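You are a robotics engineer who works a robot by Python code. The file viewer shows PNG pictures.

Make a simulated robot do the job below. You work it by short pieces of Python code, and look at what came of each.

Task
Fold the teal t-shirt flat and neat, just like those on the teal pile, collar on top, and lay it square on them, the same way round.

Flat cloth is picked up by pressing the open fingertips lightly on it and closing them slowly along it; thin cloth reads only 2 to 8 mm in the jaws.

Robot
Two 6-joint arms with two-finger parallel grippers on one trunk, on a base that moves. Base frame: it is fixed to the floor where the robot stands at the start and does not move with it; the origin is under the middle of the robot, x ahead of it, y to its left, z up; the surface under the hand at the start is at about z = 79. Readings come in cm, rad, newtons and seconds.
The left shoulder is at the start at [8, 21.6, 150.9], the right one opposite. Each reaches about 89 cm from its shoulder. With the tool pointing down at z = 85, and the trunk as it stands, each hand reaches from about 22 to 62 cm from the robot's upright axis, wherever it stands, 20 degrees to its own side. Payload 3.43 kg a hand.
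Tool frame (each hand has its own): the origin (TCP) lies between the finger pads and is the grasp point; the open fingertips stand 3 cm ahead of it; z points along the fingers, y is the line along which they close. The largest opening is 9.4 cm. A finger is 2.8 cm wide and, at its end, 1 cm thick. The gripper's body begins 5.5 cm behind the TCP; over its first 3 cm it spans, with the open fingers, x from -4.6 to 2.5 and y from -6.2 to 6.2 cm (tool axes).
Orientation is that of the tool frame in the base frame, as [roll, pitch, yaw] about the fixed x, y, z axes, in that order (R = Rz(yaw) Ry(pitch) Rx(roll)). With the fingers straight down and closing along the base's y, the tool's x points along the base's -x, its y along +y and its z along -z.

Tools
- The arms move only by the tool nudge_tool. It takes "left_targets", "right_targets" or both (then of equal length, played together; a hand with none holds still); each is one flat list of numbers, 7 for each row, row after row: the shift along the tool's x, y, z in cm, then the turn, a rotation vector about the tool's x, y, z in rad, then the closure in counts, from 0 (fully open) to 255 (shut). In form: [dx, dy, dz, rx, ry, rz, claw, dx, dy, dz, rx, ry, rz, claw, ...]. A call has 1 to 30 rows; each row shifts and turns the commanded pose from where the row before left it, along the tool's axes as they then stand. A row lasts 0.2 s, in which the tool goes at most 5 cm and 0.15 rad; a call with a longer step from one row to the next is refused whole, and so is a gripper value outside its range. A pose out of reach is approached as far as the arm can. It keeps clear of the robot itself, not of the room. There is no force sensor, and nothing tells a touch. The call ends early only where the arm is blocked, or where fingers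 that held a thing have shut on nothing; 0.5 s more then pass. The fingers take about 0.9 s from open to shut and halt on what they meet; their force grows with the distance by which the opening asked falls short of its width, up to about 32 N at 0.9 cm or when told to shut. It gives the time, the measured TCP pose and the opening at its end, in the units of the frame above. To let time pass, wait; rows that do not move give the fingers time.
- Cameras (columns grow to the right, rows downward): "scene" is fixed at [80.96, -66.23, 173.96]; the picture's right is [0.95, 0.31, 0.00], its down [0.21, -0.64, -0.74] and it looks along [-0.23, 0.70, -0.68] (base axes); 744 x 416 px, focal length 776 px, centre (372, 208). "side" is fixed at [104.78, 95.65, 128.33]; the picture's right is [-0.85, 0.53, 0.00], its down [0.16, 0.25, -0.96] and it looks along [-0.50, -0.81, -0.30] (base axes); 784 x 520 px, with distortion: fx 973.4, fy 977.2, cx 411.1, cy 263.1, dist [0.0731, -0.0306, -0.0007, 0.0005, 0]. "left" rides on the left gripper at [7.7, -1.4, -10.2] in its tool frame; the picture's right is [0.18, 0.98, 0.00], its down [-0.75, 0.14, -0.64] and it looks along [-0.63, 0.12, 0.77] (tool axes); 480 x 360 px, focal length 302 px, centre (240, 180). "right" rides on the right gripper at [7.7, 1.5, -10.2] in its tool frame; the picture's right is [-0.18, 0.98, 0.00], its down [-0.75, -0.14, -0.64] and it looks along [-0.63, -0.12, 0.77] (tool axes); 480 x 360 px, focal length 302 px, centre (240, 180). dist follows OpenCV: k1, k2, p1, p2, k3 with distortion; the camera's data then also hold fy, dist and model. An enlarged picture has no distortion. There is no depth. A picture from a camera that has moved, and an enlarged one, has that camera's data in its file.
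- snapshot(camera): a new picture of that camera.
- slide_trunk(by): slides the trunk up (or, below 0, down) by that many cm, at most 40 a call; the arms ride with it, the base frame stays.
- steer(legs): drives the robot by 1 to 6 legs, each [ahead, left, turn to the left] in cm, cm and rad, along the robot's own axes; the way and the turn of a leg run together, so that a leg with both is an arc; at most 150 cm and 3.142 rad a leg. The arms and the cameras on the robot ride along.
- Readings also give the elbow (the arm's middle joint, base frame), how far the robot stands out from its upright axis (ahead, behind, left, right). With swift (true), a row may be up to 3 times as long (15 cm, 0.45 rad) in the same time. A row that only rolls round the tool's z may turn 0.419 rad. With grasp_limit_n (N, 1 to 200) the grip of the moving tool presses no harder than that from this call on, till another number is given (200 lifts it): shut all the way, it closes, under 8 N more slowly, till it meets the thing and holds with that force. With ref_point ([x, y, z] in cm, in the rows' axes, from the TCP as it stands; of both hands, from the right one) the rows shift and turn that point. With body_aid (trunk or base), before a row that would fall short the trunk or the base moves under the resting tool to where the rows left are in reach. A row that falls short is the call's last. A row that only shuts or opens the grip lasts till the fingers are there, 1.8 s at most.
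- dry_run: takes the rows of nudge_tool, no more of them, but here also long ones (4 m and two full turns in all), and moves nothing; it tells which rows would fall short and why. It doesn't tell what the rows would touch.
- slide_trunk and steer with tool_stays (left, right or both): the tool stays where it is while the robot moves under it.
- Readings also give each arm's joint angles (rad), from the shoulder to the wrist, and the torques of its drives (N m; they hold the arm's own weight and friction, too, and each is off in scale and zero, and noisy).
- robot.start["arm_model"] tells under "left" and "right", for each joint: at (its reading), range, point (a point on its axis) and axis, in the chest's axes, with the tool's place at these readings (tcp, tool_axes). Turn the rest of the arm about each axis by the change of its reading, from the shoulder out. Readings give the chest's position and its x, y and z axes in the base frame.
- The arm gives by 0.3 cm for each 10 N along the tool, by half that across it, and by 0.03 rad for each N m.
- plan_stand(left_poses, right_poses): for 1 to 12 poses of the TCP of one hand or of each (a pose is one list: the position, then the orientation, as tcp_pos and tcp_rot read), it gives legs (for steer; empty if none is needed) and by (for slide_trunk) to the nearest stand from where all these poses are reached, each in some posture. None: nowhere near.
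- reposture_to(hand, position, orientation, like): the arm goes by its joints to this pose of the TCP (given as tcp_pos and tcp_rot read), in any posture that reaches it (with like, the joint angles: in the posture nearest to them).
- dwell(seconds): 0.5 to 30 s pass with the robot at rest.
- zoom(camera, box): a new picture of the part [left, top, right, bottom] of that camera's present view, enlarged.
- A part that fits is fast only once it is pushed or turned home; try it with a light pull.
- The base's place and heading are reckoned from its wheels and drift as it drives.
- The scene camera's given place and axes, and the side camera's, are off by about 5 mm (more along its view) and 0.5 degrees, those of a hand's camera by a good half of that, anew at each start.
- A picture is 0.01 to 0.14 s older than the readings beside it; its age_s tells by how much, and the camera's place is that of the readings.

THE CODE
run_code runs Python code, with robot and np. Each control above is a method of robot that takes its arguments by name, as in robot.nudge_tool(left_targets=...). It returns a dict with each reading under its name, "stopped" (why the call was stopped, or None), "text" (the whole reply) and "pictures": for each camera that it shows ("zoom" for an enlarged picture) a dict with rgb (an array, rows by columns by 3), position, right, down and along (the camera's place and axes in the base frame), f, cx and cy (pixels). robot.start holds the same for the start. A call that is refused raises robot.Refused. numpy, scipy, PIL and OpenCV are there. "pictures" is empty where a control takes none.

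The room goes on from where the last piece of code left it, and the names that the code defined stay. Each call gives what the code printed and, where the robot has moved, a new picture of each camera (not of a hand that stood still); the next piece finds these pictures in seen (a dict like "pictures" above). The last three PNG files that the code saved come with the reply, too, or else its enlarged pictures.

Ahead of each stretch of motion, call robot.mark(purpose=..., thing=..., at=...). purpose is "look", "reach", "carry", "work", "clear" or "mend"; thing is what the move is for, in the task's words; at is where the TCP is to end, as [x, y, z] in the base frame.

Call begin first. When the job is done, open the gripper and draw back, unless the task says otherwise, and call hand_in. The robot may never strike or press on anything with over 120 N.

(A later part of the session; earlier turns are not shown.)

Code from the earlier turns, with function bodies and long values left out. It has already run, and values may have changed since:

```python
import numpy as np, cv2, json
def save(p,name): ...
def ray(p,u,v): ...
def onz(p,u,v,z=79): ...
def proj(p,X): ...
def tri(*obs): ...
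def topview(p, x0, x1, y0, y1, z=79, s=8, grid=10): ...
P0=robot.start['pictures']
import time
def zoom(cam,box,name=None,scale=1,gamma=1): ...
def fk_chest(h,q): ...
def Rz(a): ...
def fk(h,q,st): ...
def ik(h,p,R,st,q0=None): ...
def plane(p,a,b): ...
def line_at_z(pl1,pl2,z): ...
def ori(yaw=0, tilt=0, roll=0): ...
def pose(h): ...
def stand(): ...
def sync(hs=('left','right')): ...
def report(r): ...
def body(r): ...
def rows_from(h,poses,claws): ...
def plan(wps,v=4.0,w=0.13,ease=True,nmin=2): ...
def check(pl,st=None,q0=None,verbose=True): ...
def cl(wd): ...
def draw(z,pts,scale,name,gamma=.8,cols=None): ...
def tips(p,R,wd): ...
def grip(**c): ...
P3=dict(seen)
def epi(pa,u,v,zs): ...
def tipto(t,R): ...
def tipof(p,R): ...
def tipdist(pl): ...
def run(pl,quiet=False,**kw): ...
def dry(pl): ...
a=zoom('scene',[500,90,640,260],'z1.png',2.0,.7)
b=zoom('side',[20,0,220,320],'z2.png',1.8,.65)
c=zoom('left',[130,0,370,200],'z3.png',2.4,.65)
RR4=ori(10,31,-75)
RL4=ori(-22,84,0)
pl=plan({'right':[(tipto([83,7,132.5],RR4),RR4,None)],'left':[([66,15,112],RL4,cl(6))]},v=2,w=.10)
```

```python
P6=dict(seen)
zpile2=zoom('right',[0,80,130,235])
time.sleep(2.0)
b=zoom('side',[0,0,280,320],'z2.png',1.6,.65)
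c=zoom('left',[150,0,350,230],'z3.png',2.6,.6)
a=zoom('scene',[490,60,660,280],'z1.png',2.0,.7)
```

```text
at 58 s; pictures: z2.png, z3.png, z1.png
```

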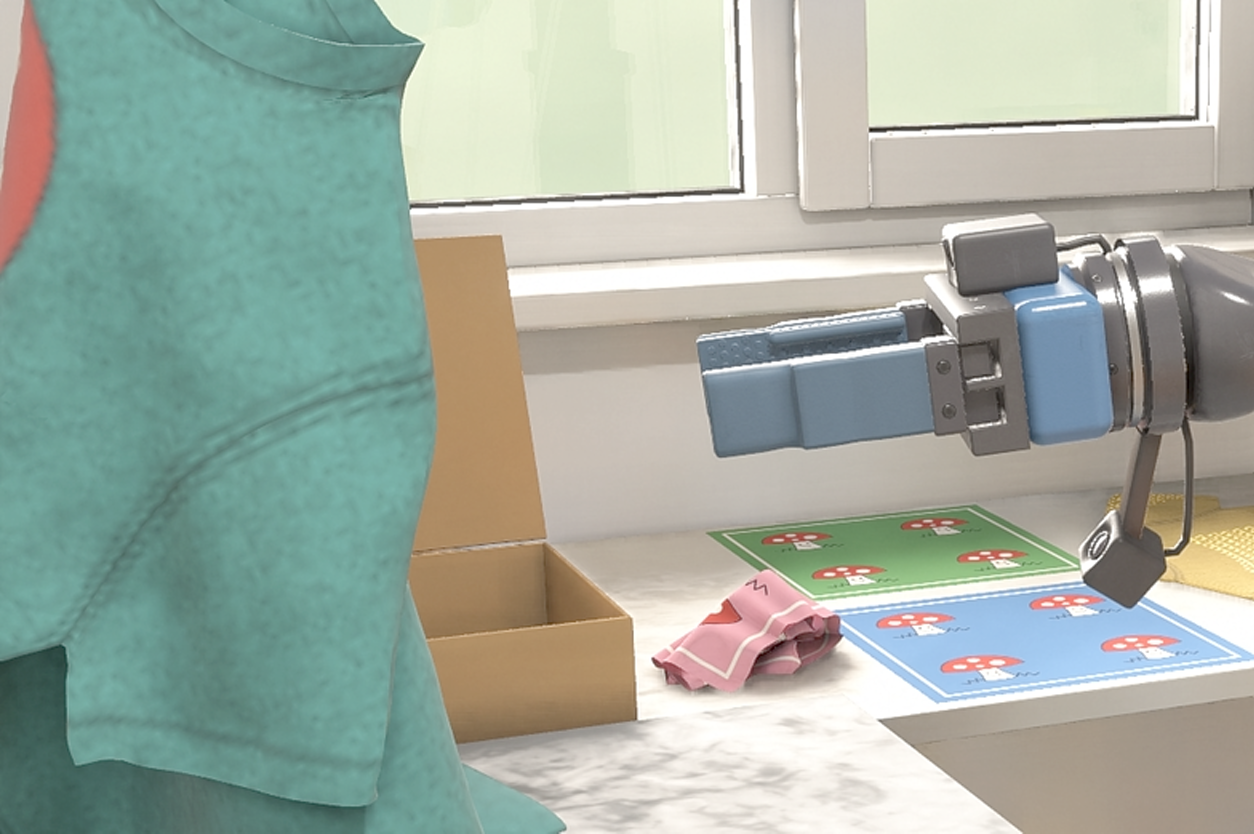

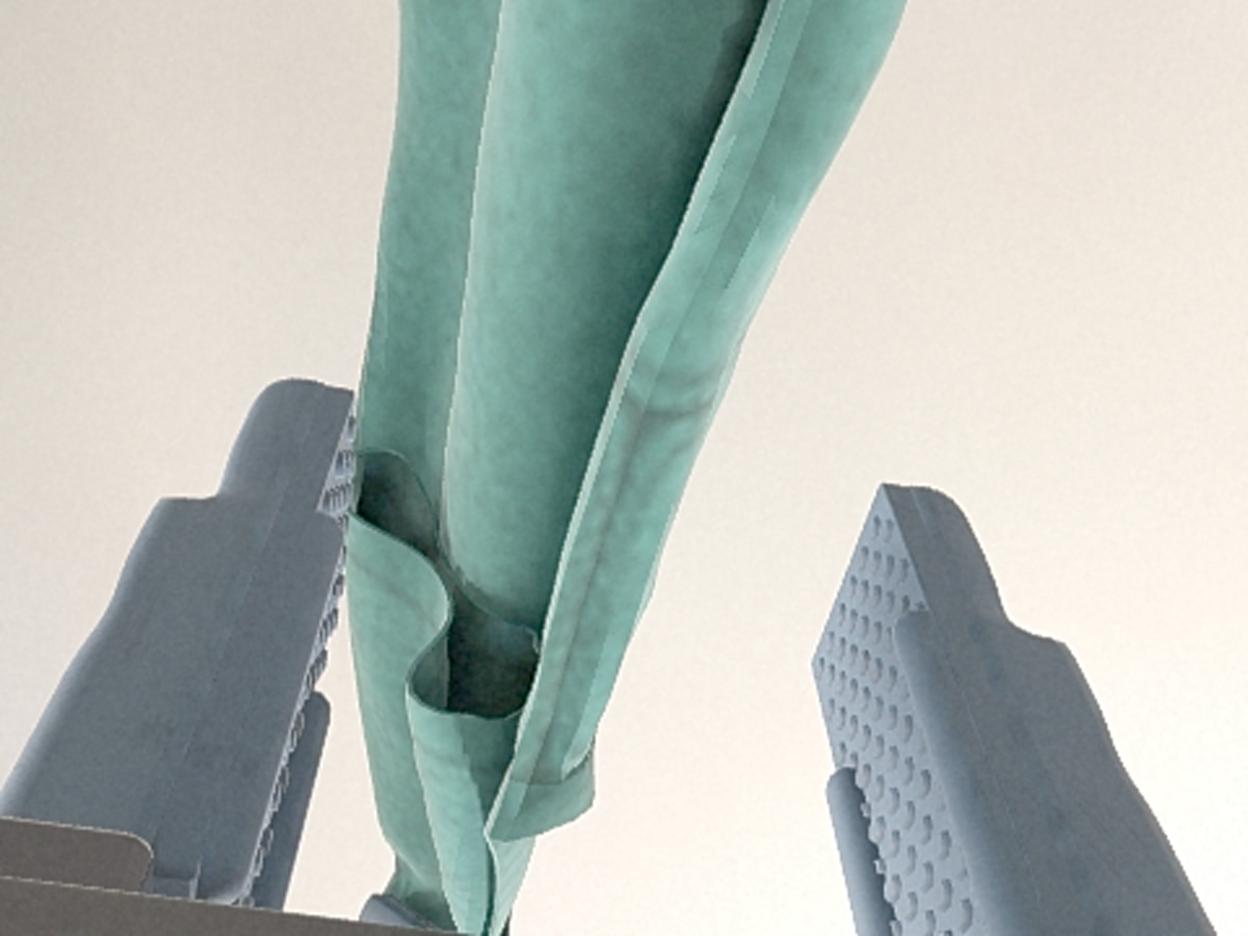

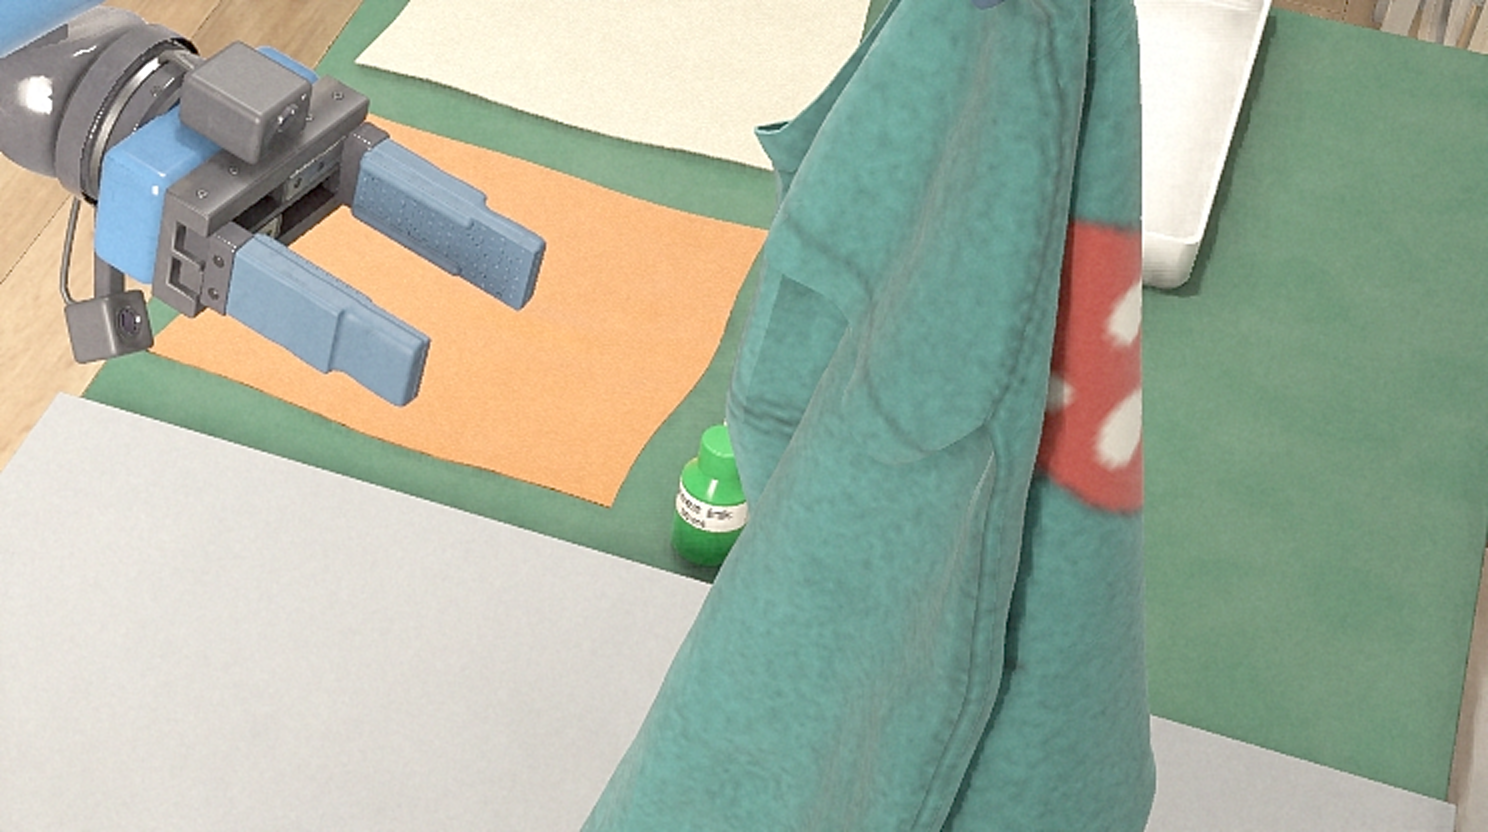

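```python
T,e=tri((b,432/1.6,378/1.6),(c,645/2.6,405/2.6),(a,730/2,400/2));print('tip',T,e)
print('tip l+side',tri((b,432/1.6,378/1.6),(c,645/2.6,405/2.6)),'l+scene',tri((c,645/2.6,405/2.6),(a,730/2,400/2)))
print('neck',tri((b,424/1.6,44/1.6),(c,490/2.6,838/2.6),(a,756/2,129/2)))
print('armpit',tri((b,66/1.6,645/1.6),(c,770/2.6,280/2.6)))
pls=plane(a,(840/2,380/2),(600/2,795/2));plc=plane(c,(447/2.6,500/2.6),(497/2.6,20/2.6))
for z in (108,112,116): print('body fold corner',line_at_z(pls,plc,z))
print('right cuff',tri((a,790/2,275/2),(c,412/2.6,695/2.6)))
G=np.array([T[0]+0.2,T[1],T[2]+0.2]);RG=ori(-10,86,0)
draw(c,tips(G,RG,3.6)+[[G]],2.6,'z3.png',.6);
```

```text
tip [ 78.03  11.6  112.63] [0.17, 0.38, 0.42]
tip l+side (array([ 78.25,  11.86, 112.84]), [0.08, 0.08]) l+scene (array([ 77.85,  11.73, 112.49]), [0.37, 0.37])
neck (array([ 77.2 ,  10.59, 123.55]), [0.1, 0.17, 0.17])
armpit (array([ 90.22,  12.4 , 109.04]), [3.52, 3.52])
body fold corner [ 78.97   7.42 108.  ]
body fold corner [ 79.89   7.14 112.  ]
body fold corner [ 80.82   6.87 116.  ]
right cuff (array([ 78.93,   7.26, 121.3 ]), [0.53, 0.53])
at 58 s; pictures: z3.png
```

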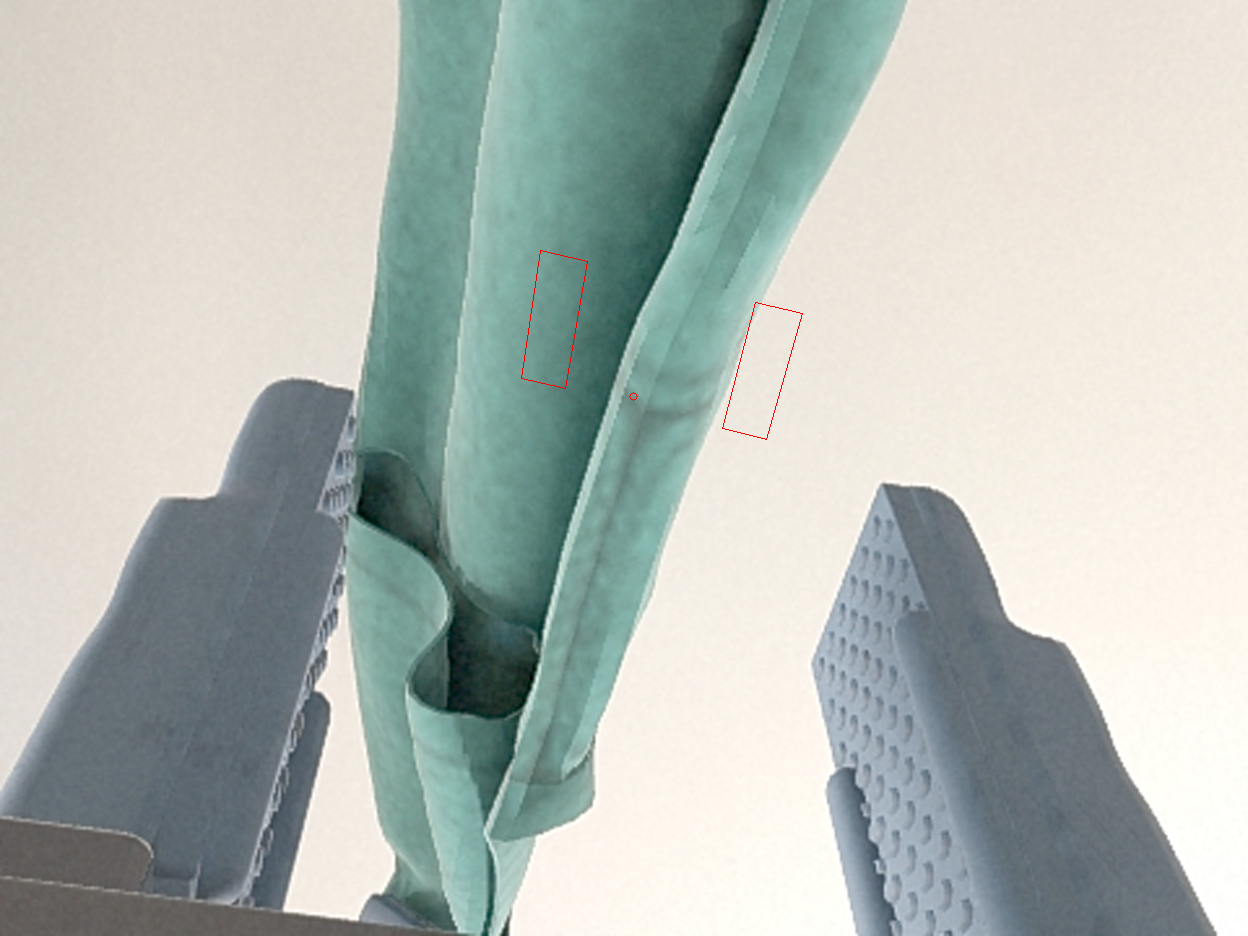

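```python
G=np.array([78.3,12.1,112.9]);RG=ori(-8,78,0)
pl=plan({'left':[(G-RG[:,2]*5.5,RG,cl(4.0)),(G,RG,None)]},v=[3,2],w=.1)
check(pl);dry(pl)
robot.mark(purpose='reach',thing='teal t-shirt, left shoulder',at=list(G))
r=run(pl,quiet=True)
c=zoom('left',[130,0,370,220]);draw(c,[[G]],2.2,'z1.png',.6)
b=zoom('side',[40,40,280,260],'z2.png',1.3,.65)
```

```text
left rows 7 worst 0.0 dq 0.35 min elbow z 114.3 qend [-0.36  0.02  0.    1.75 -0.66 -0.51  0.66]
dry: every row is in reach
at 61 s; pictures: scene, left, side, z1.png, z2.png
```

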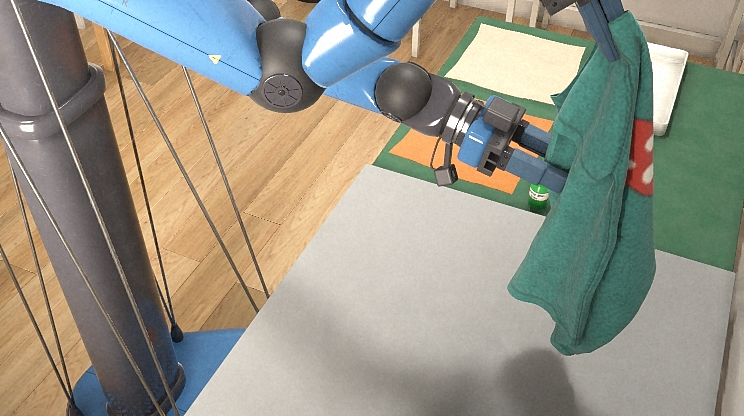

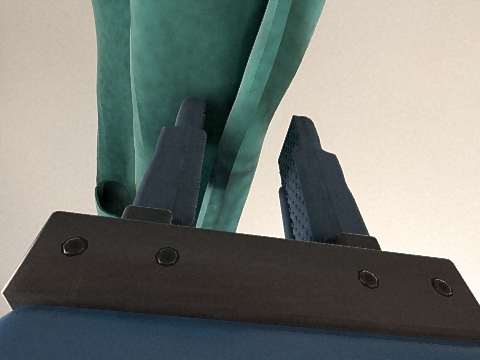

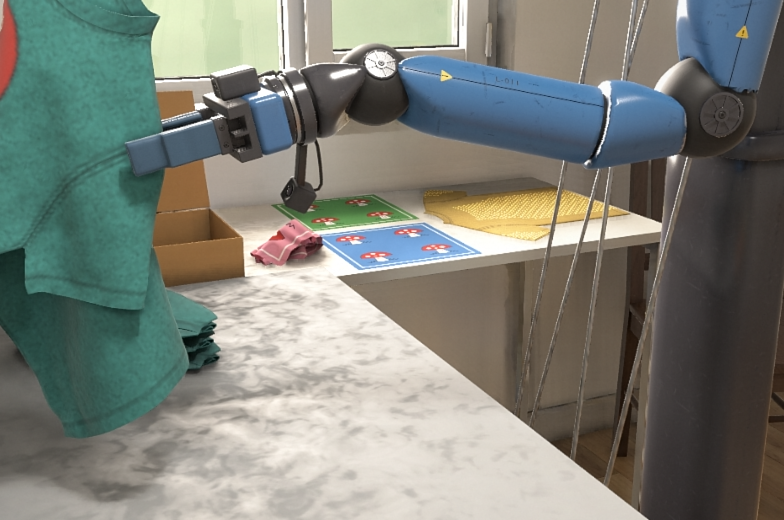

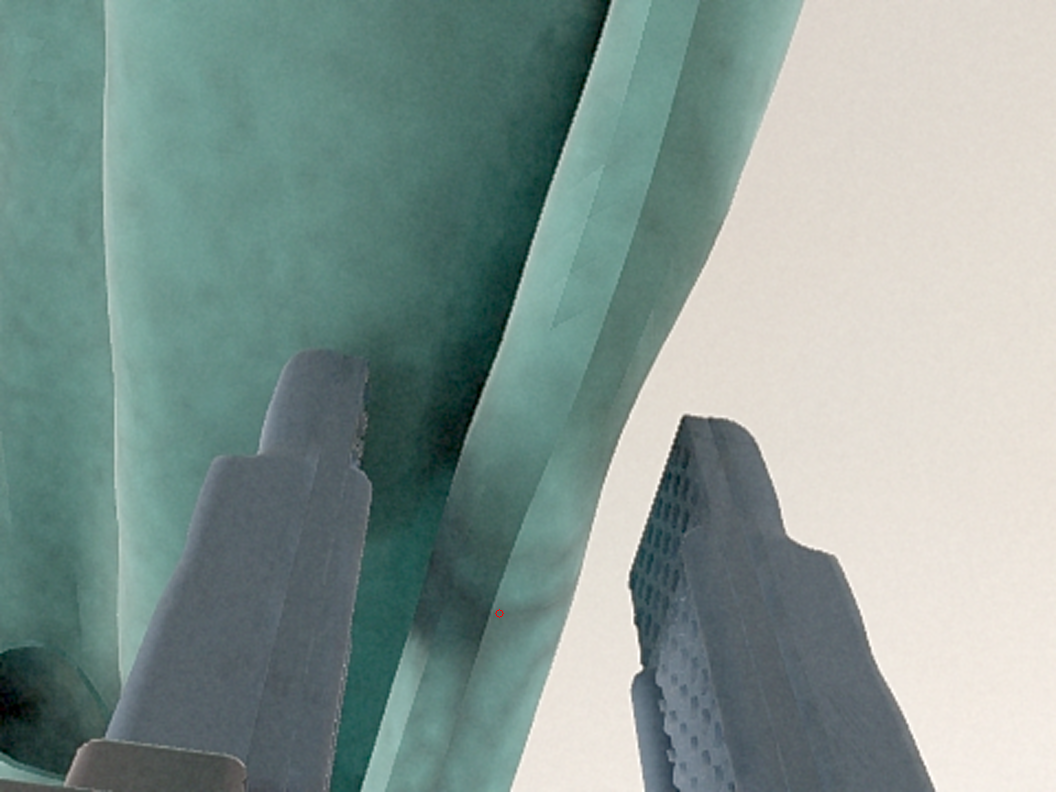

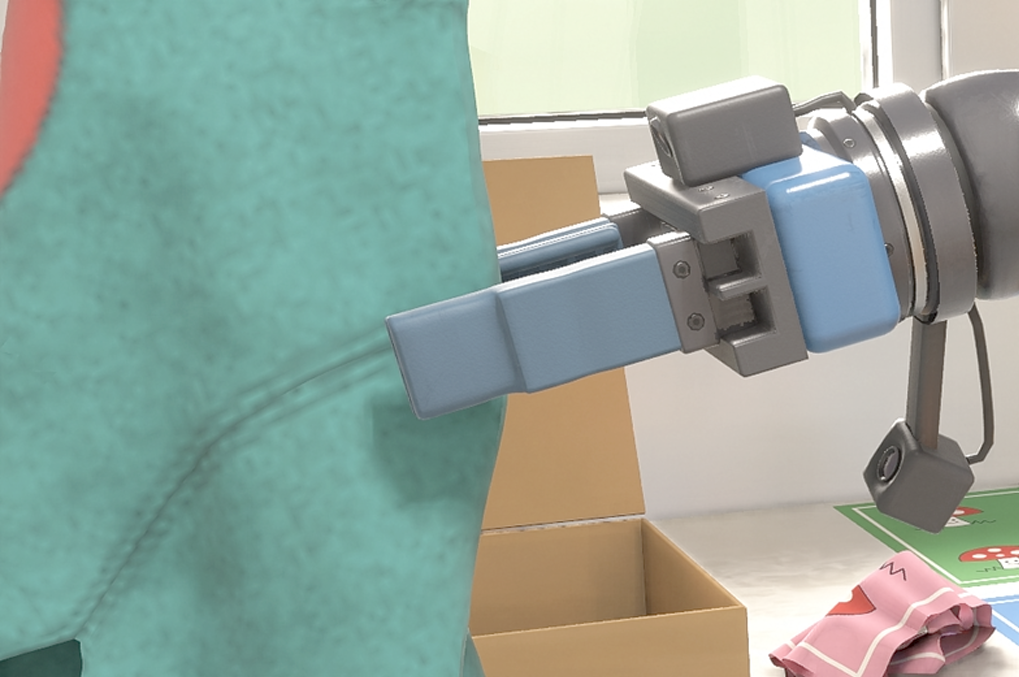

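```python
r=run(grip(left=255))
HD=np.radians(-5.6);U=np.array([np.cos(HD),np.sin(HD),0]);V=np.array([-np.sin(HD),np.cos(HD),0])
O=np.array([40.2,12.9,0])  # table's near edge, on the shirt's intended centre line
def T_(u,v,z): return O+u*U+v*V+np.array([0,0,z])
def UV(p): p=np.array(p,float);return np.array([(p-O)@U,(p-O)@V,p[2]])
if r['left_width']>0.15:
    RL1=ori(-5.6,42,-90);RR1=ori(-5.6,42,90);RLm=ori(-8,60,-40);RRm=ori(4,38,5)
    pl=plan({'left':[(tipto([77,22,117],RLm),RLm,None),(tipto(T_(28,15.5,125),RL1),RL1,None)],
             'right':[(tipto([76.5,1,129],RRm),RRm,None),(tipto(T_(28,-13.5,125),RR1),RR1,None)]},v=3,w=.13)
    res=check(pl);print(tipdist(pl));dry(pl)
```

```text
t 62.4 stopped None base [15.89, 10.04, -0.095] chest z 150.72
  left [78.37, 12.03, 112.81] [3.122, 1.358, 2.981] w 0.66 err [ 0.07 -0.07 -0.09] q [-0.356, 0.019, 0.0, 1.749, -0.656, -0.513, 0.654] tau [0.33, 10.66, 0.13, 8.72, -0.31, 0.88, -0.07]
  right [81.51, 6.65, 135.19] [2.615, 0.133, 1.972] w 0.63 err [ 0.03 -0.08  0.12] q [-0.428, 0.86, 0.0, 1.627, -0.087, -1.948, 1.414] tau [-0.34, 20.43, 0.37, 5.78, 0.05, 0.64, 0.0]
left rows 22 worst 0.0 dq 0.2 min elbow z 114.4 qend [-0.03  0.19  0.    2.48 -0.02 -1.94 -1.56]
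right rows 22 worst 0.0 dq 0.14 min elbow z 116.5 qend [-0.44  0.25  0.    2.39 -0.31 -1.93 -1.35]
arm gap 23.4
[20.76 20.72 20.83 21.09 21.45 21.89 22.38 22.89 23.39 23.85 24.25 24.64
 25.07 25.54 26.02 26.52 27.02 27.51 27.98 28.42 28.82 29.  ]
dry: every row is in reach
at 63 s; pictures: scene, left, side
```

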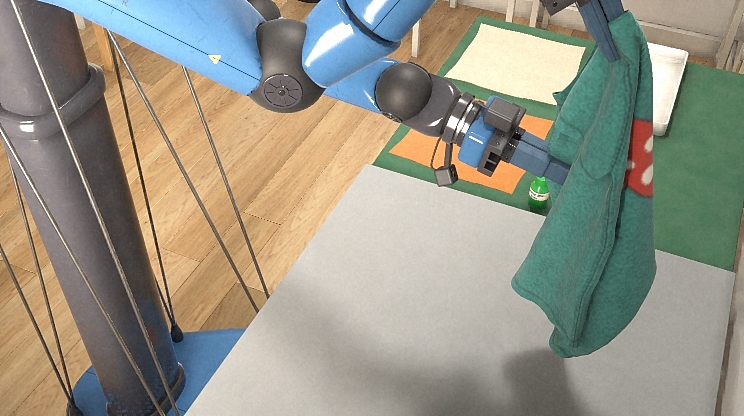

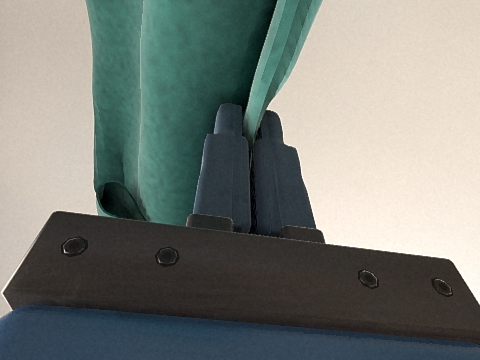

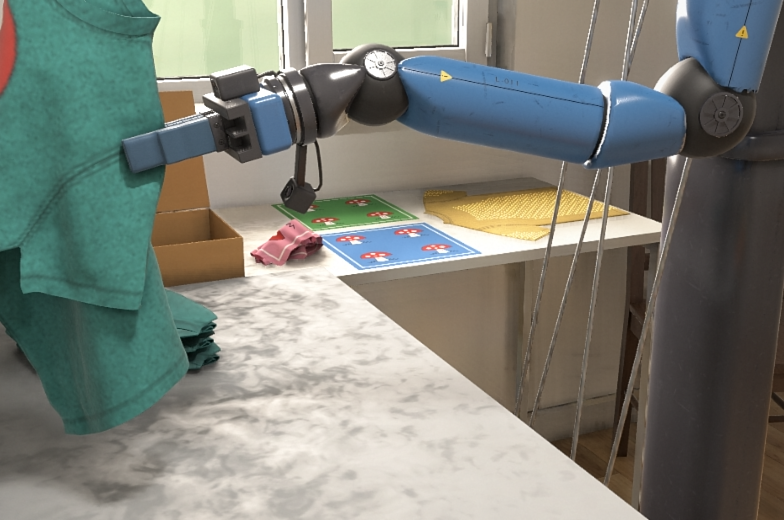

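```python
pl=plan({'left':[(tipto([77,22,117],RLm),RLm,None),(tipto(T_(28,11,125),RL1),RL1,None)],
         'right':[(tipto([76.5,0,129],RRm),RRm,None),(tipto(T_(28,-18,125),RR1),RR1,None)]},v=3,w=.13)
res=check(pl);print(tipdist(pl))
robot.mark(purpose='work',thing='teal t-shirt, spread it between the hands',at=list(pl['right'][0][-1][0]))
r=run(pl)
time.sleep(1.5)
b=zoom('side',[120,0,420,230],'z1.png',1.5,.65)
a=zoom('scene',[360,0,600,330],'z2.png',1.8,.75)
```

```text
left rows 22 worst 0.0 dq 0.21 min elbow z 114.4 qend [-0.19  0.2   0.    2.46 -0.13 -1.94 -1.48]
right rows 22 worst 0.0 dq 0.14 min elbow z 116.1 qend [-0.3   0.22  0.    2.44 -0.22 -1.94 -1.42]
arm gap 23.5
[20.78 20.83 21.09 21.5  22.05 22.66 23.3  23.91 24.44 24.85 25.09 25.28
 25.52 25.81 26.14 26.5  26.9  27.33 27.79 28.26 28.75 29.  ]
t 67.6 stopped None base [15.89, 10.04, -0.095] chest z 150.72
  left [67.26, 21.24, 127.24] [2.41, 0.003, 1.471] w 0.66 err [ 0.12 -0.07  0.01] q [-0.185, 0.206, 0.0, 2.457, -0.126, -1.939, -1.48] tau [0.37, 11.05, 0.12, 5.1, -0.04, 0.88, -0.04]
  right [64.3, -7.64, 127.39] [-2.407, -0.002, -1.674] w 0.63 err [-0.01 -0.09  0.16] q [-0.302, 0.22, 0.0, 2.442, -0.223, -1.943, -1.421] tau [-0.4, 10.79, 0.4, 4.64, -0.16, 0.72, -0.03]
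at 70 s; pictures: scene, right, left, side, z1.png, z2.png
```

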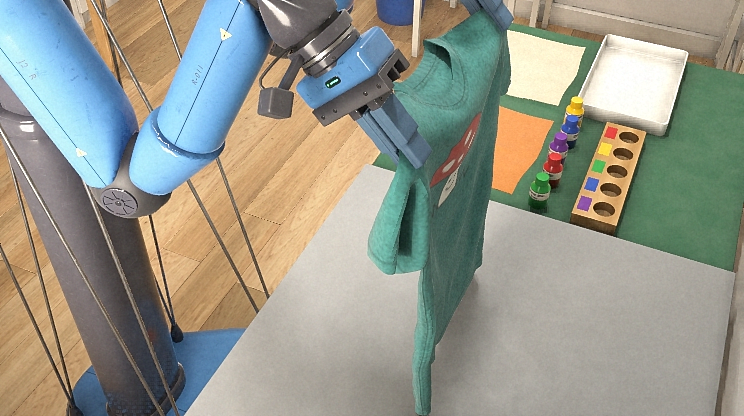

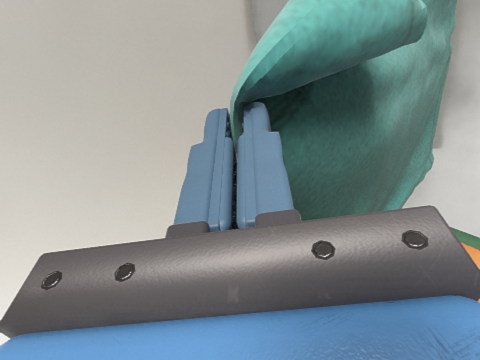

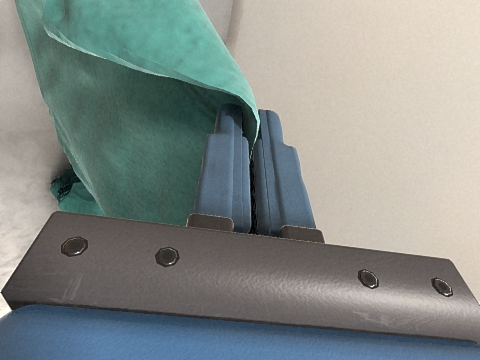

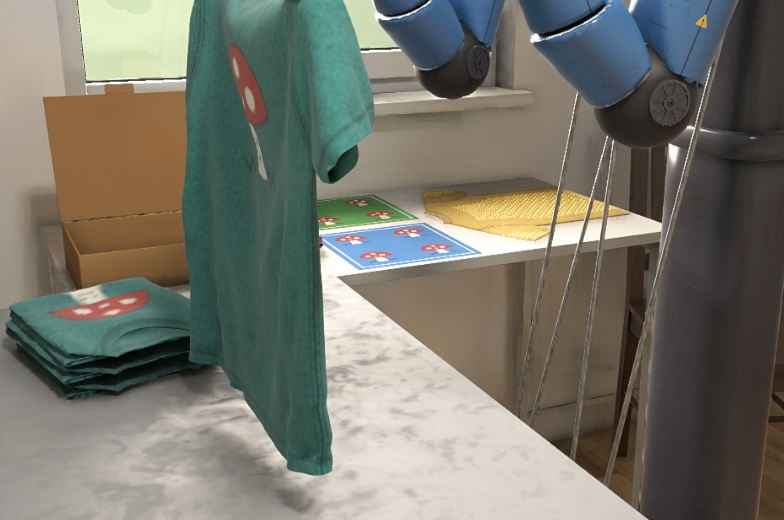

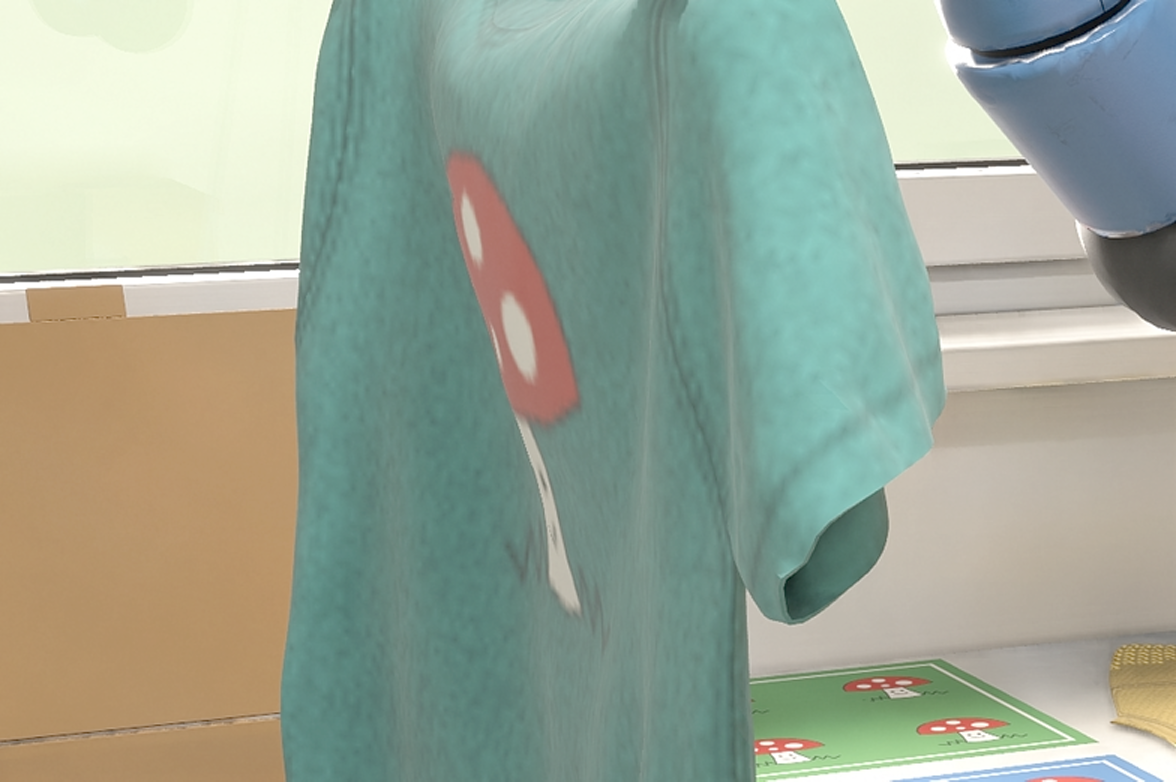

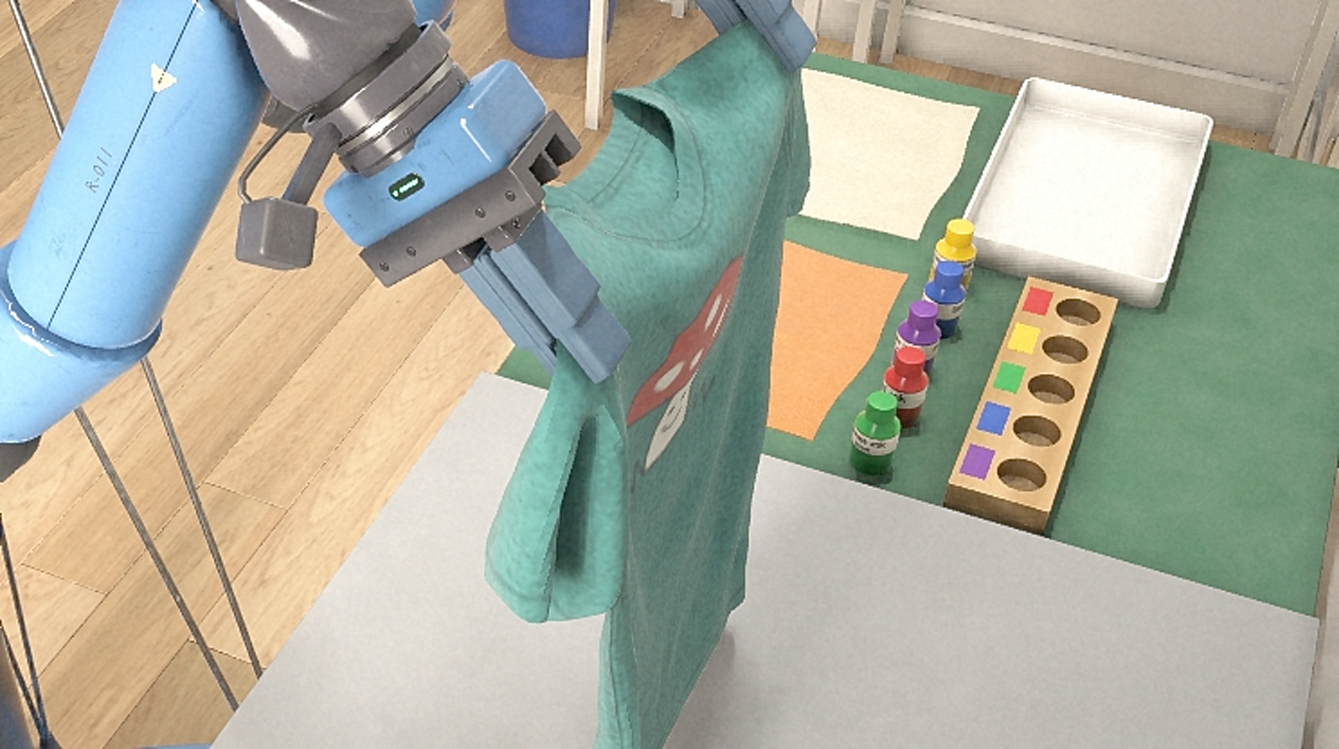

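```python
def onplane(p,u,v,n,d):
    o,dd=ray(p,u,v);return o+dd*(d-o@n)/(dd@n)
sd=robot.snapshot(camera='side')['pictures']['side']
for uv in((190,362),(330,473),(288,469)): print(UV(onplane(sd,*uv,U,T_(28,0,0)@U)))
save(np.hstack([topview(P0['scene'],-90,60,-60,120,z=0,s=4,grid=20),topview(P3['side'],-90,60,-120,60,z=0,s=4,grid=20)]),'t1.png')
print('side table corner',onz(P0['side'],678,226))
```

```text
[ 28.   -39.33  74.46]
[28.   14.6  84.12]
[28.    2.56 78.54]
side table corner [-36.11 -33.39  79.  ]
at 73 s; pictures: t1.png
```

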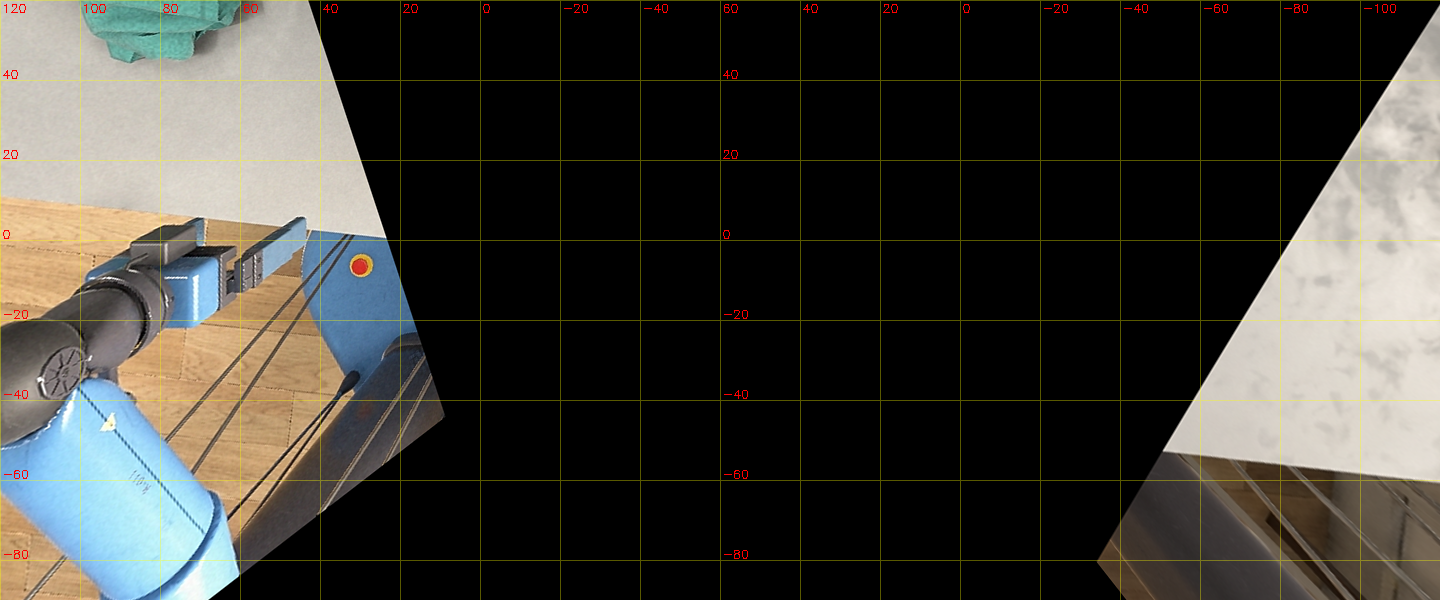

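```python
robot.mark(purpose='carry',thing='teal t-shirt, to the table edge',at=list(T_(-5.5,-11,127)))
r=body(robot.steer(legs=[[-31.5,7.0,0.0]]))
for h in('left','right'): print(h,UV(tipof(*pose(h))))
print(UV([*stand()[:2],0]))
```

```text
t 75.6 stopped None base [-14.43, 19.8, -0.097] chest z 150.72
  left [37.63, 30.5, 127.09] [2.412, -0.002, 1.47] w 0.66 err [0. 0. 0.] q [-0.187, 0.206, 0.0, 2.457, -0.131, -1.937, -1.48] tau [0.26, 10.97, 0.07, 5.27, -0.19, 0.66, -0.08]
  right [34.63, 1.64, 127.2] [-2.412, 0.002, -1.677] w 0.63 err [0. 0. 0.] q [-0.302, 0.222, 0.0, 2.44, -0.222, -1.943, -1.417] tau [0.03, 10.52, 0.6, 4.66, 0.04, 0.66, -0.06]
left [ -2.28  17.26 124.85]
right [ -2.44 -11.76 124.96]
[-54.28   1.07   0.  ]
at 76 s; pictures: scene, right, left, side
```

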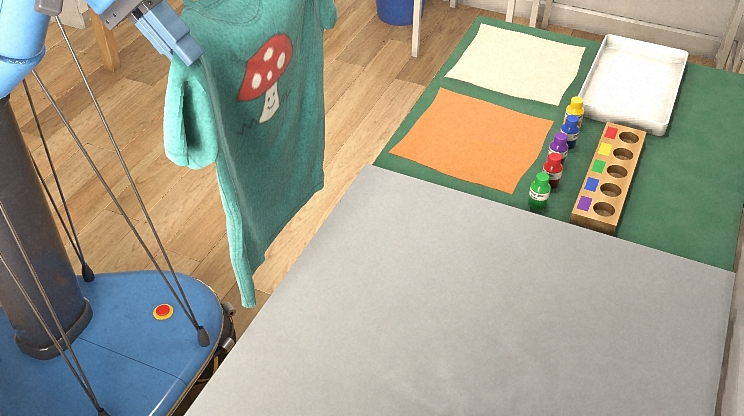

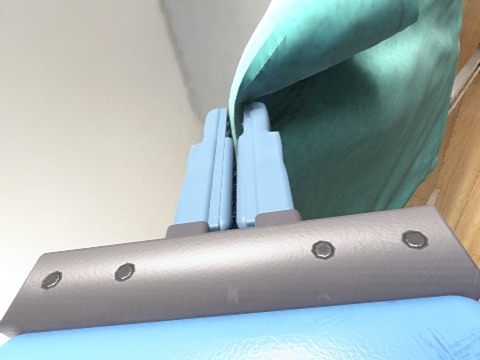

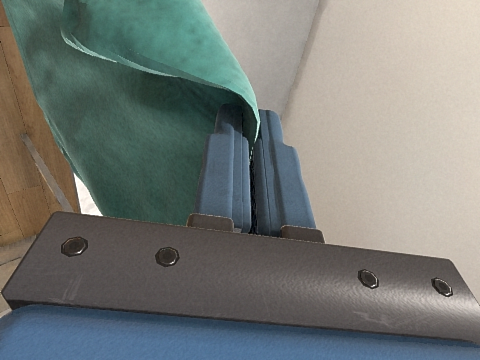

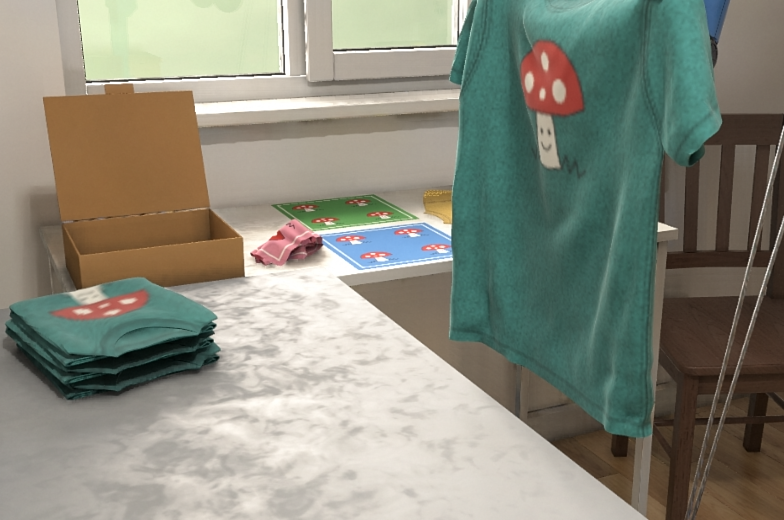

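```python
P7=dict(seen)
hr=tri((P7['scene'],251,306),(P7['side'],450,338));hl=tri((P7['scene'],322,188),(P7['side'],652,436))
print(UV(hr[0]),hr[1],UV(hl[0]),hl[1],np.linalg.norm(hr[0]-hl[0]))
b=zoom('side',[420,0,740,240],'z1.png',1.5,.7)
a=zoom('scene',[120,0,380,320],'z2.png',2,.8)
def both(u,z,tilt,vc=3.2,half=15.0):
    RL=ori(-5.6,tilt,-90);RR=ori(-5.6,tilt,90)
    return (tipto(T_(u,vc+half,z),RL),RL,None),(tipto(T_(u,vc-half,z),RR),RR,None)
def two(L): return {'left':[a for a,b in L],'right':[b for a,b in L]}
```

```text
[  0.85 -12.29  83.09] [0.31, 0.31] [-3.93 19.05 81.79] [1.29, 1.29] 31.72443134877939
at 79 s; pictures: z1.png, z2.png
```

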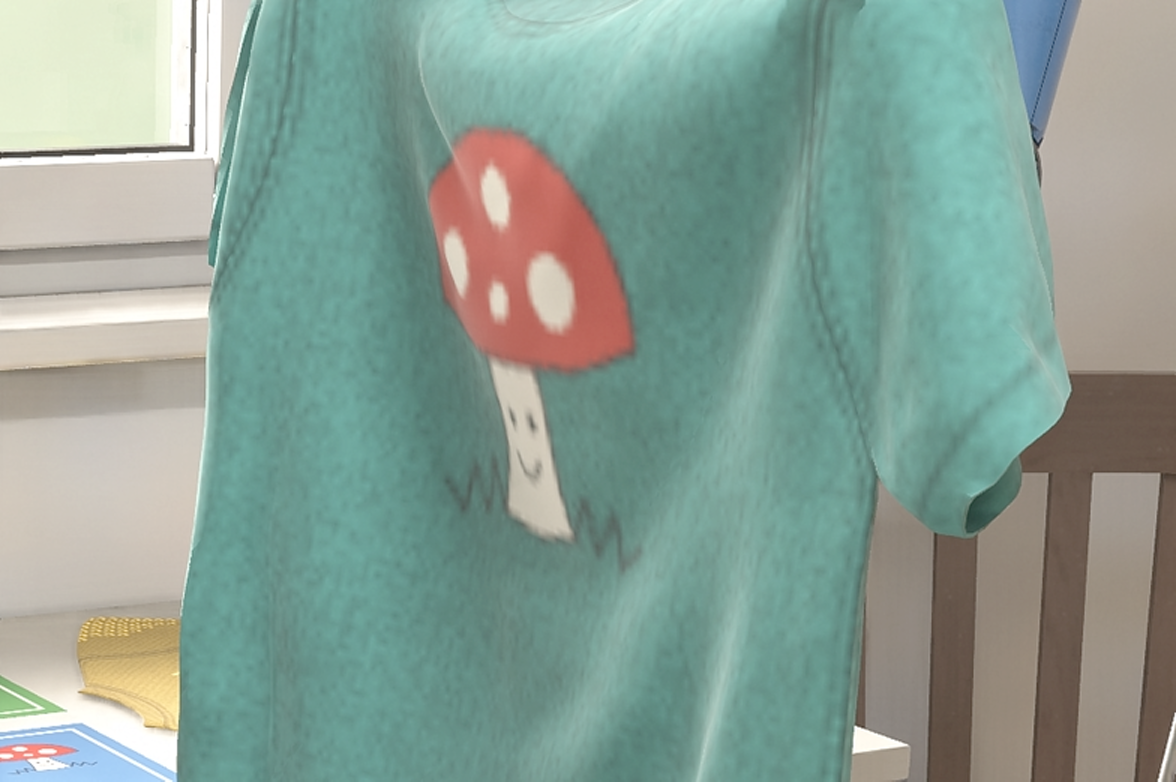

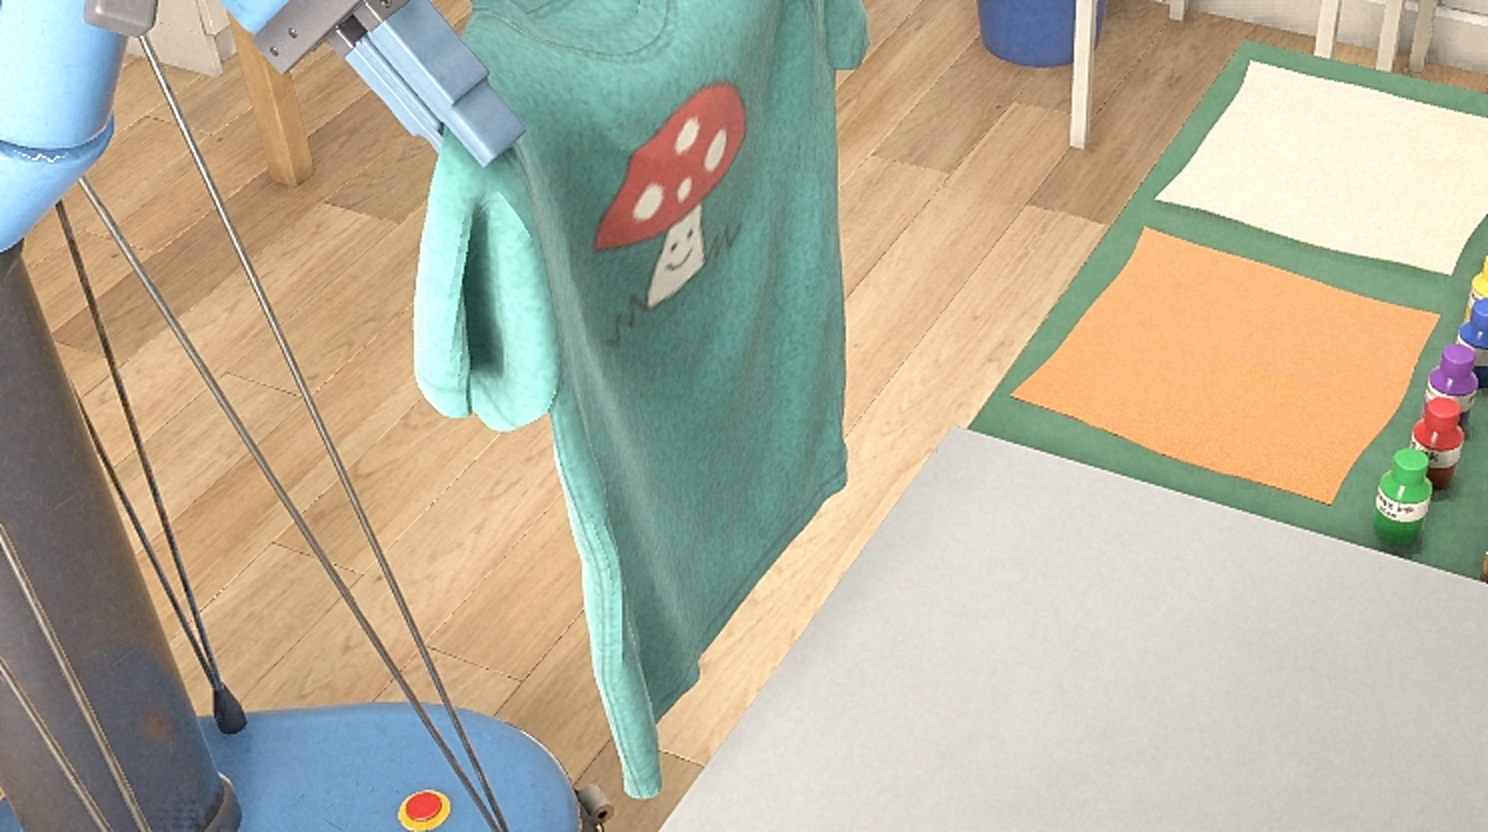

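```python
pl=plan(two([both(-5.3,123,41,half=14.8),both(-6,110,22,half=15.0)]),v=[1.5,3],w=.1)
check(pl);dry(pl)
robot.mark(purpose='work',thing='teal t-shirt, lower it at the table edge',at=list(T_(-6,-12,95)))
r=run(pl,quiet=True)
r=body(robot.slide_trunk(by=-18))
```

```text
left rows 8 worst 0.0 dq 0.09 min elbow z 114.6 qend [-0.14  0.03  0.    2.22 -0.05 -1.87 -1.46]
right rows 8 worst 0.0 dq 0.09 min elbow z 114.7 qend [-0.27  0.05  0.    2.2  -0.1  -1.88 -1.35]
arm gap 29.1
dry: every row is in reach
t 84.2 stopped None base [-14.42, 19.8, -0.097] chest z 132.74
  left [34.57, 31.83, 94.96] [2.754, 0.0, 1.473] w 0.66 err [0. 0. 0.] q [-0.141, 0.035, 0.0, 2.222, -0.056, -1.873, -1.457] tau [0.38, 8.95, 0.13, 6.7, -0.11, 0.5, -0.02]
  right [31.65, 1.96, 94.97] [-2.751, -0.002, -1.672] w 0.63 err [0. 0. 0.] q [-0.267, 0.056, 0.0, 2.199, -0.108, -1.874, -1.351] tau [-0.4, 8.61, 0.6, 6.24, -0.04, 0.53, 0.0]
at 84 s; pictures: scene, right, left, side
```

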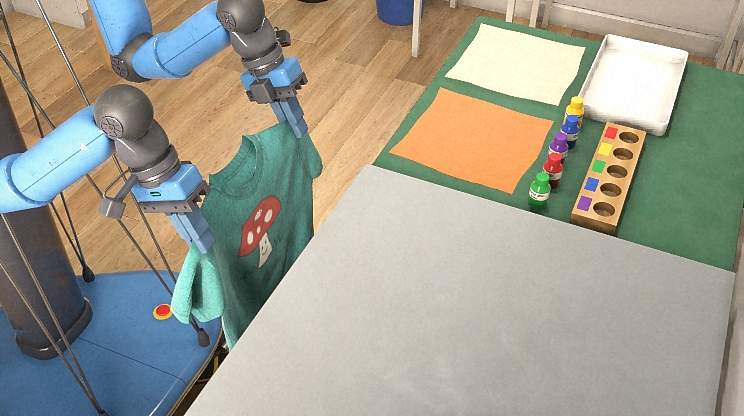

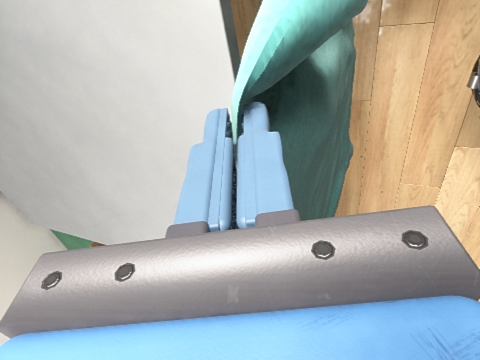

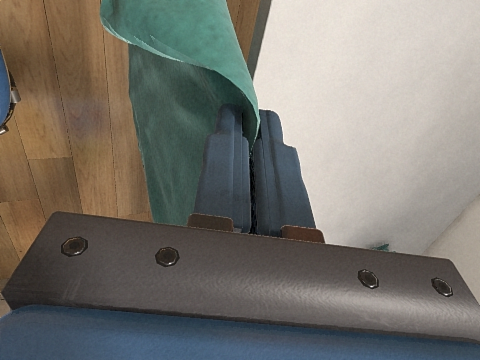

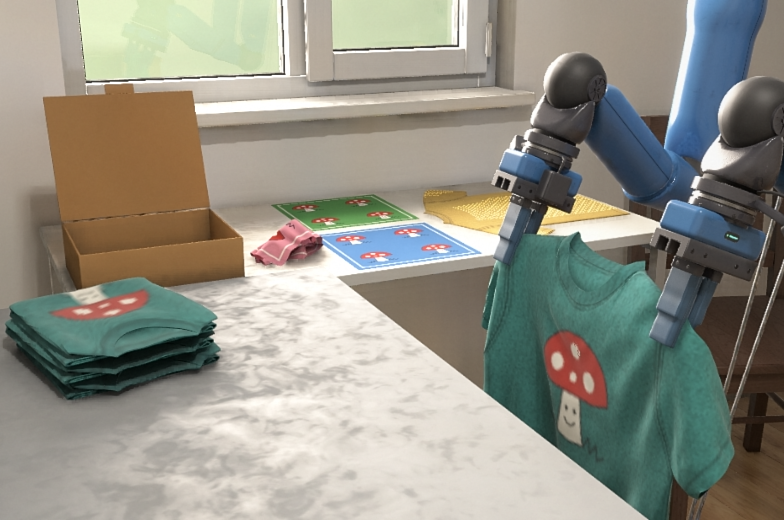

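```python
P8=dict(seen)
for h,pts in(('right',[(231,5),(238,55)]),('left',[(271,3),(254,70)])):
    print(h,[UV(onz(P8[h],*p,78.8)) for p in pts])
pl=plan(two([both(4,89,4,half=15.2)]),v=2.5,w=.1)
check(pl);dry(pl)
robot.mark(purpose='work',thing='teal t-shirt, draw it flat over the table edge',at=list(T_(33,-12,92)))
r=run(pl,quiet=True)
r=body(robot.steer(legs=[[29.0,0.6,0.0]]))
for h in('left','right'): print(h,UV(tipof(*pose(h))))
print(UV([*stand()[:2],0]))
```

```text
right [array([ -0.72, -14.88,  78.8 ]), array([ -0.52, -10.93,  78.8 ])]
left [array([ 1.23, 21.73, 78.8 ]), array([ 1.02, 16.12, 78.8 ])]
left rows 6 worst 0.0 dq 0.15 min elbow z 96.9 qend [-0.09  0.45  0.    1.57 -0.01 -1.96 -1.48]
right rows 6 worst 0.0 dq 0.15 min elbow z 97.0 qend [-0.17  0.47  0.    1.55 -0.01 -1.95 -1.41]
arm gap 30.0
dry: every row is in reach
t 93.0 stopped None base [14.39, 17.34, -0.094] chest z 132.74
  left [74.3, 28.88, 91.96] [3.072, 0.004, 1.475] w 0.66 err [0. 0. 0.] q [-0.089, 0.452, 0.0, 1.573, -0.003, -1.957, -1.485] tau [0.44, 16.85, 0.11, 7.43, -0.09, 0.08, -0.04]
  right [71.41, -1.32, 91.98] [-3.072, 0.0, -1.662] w 0.63 err [0. 0. 0.] q [-0.169, 0.464, 0.0, 1.553, -0.012, -1.95, -1.41] tau [-0.06, 15.73, 0.43, 6.84, 0.0, 0.06, -0.04]
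left [32.59 19.22 88.97]
right [ 32.66 -11.11  88.99]
[-26.12   1.84   0.  ]
at 93 s; pictures: scene, right, left, side
```

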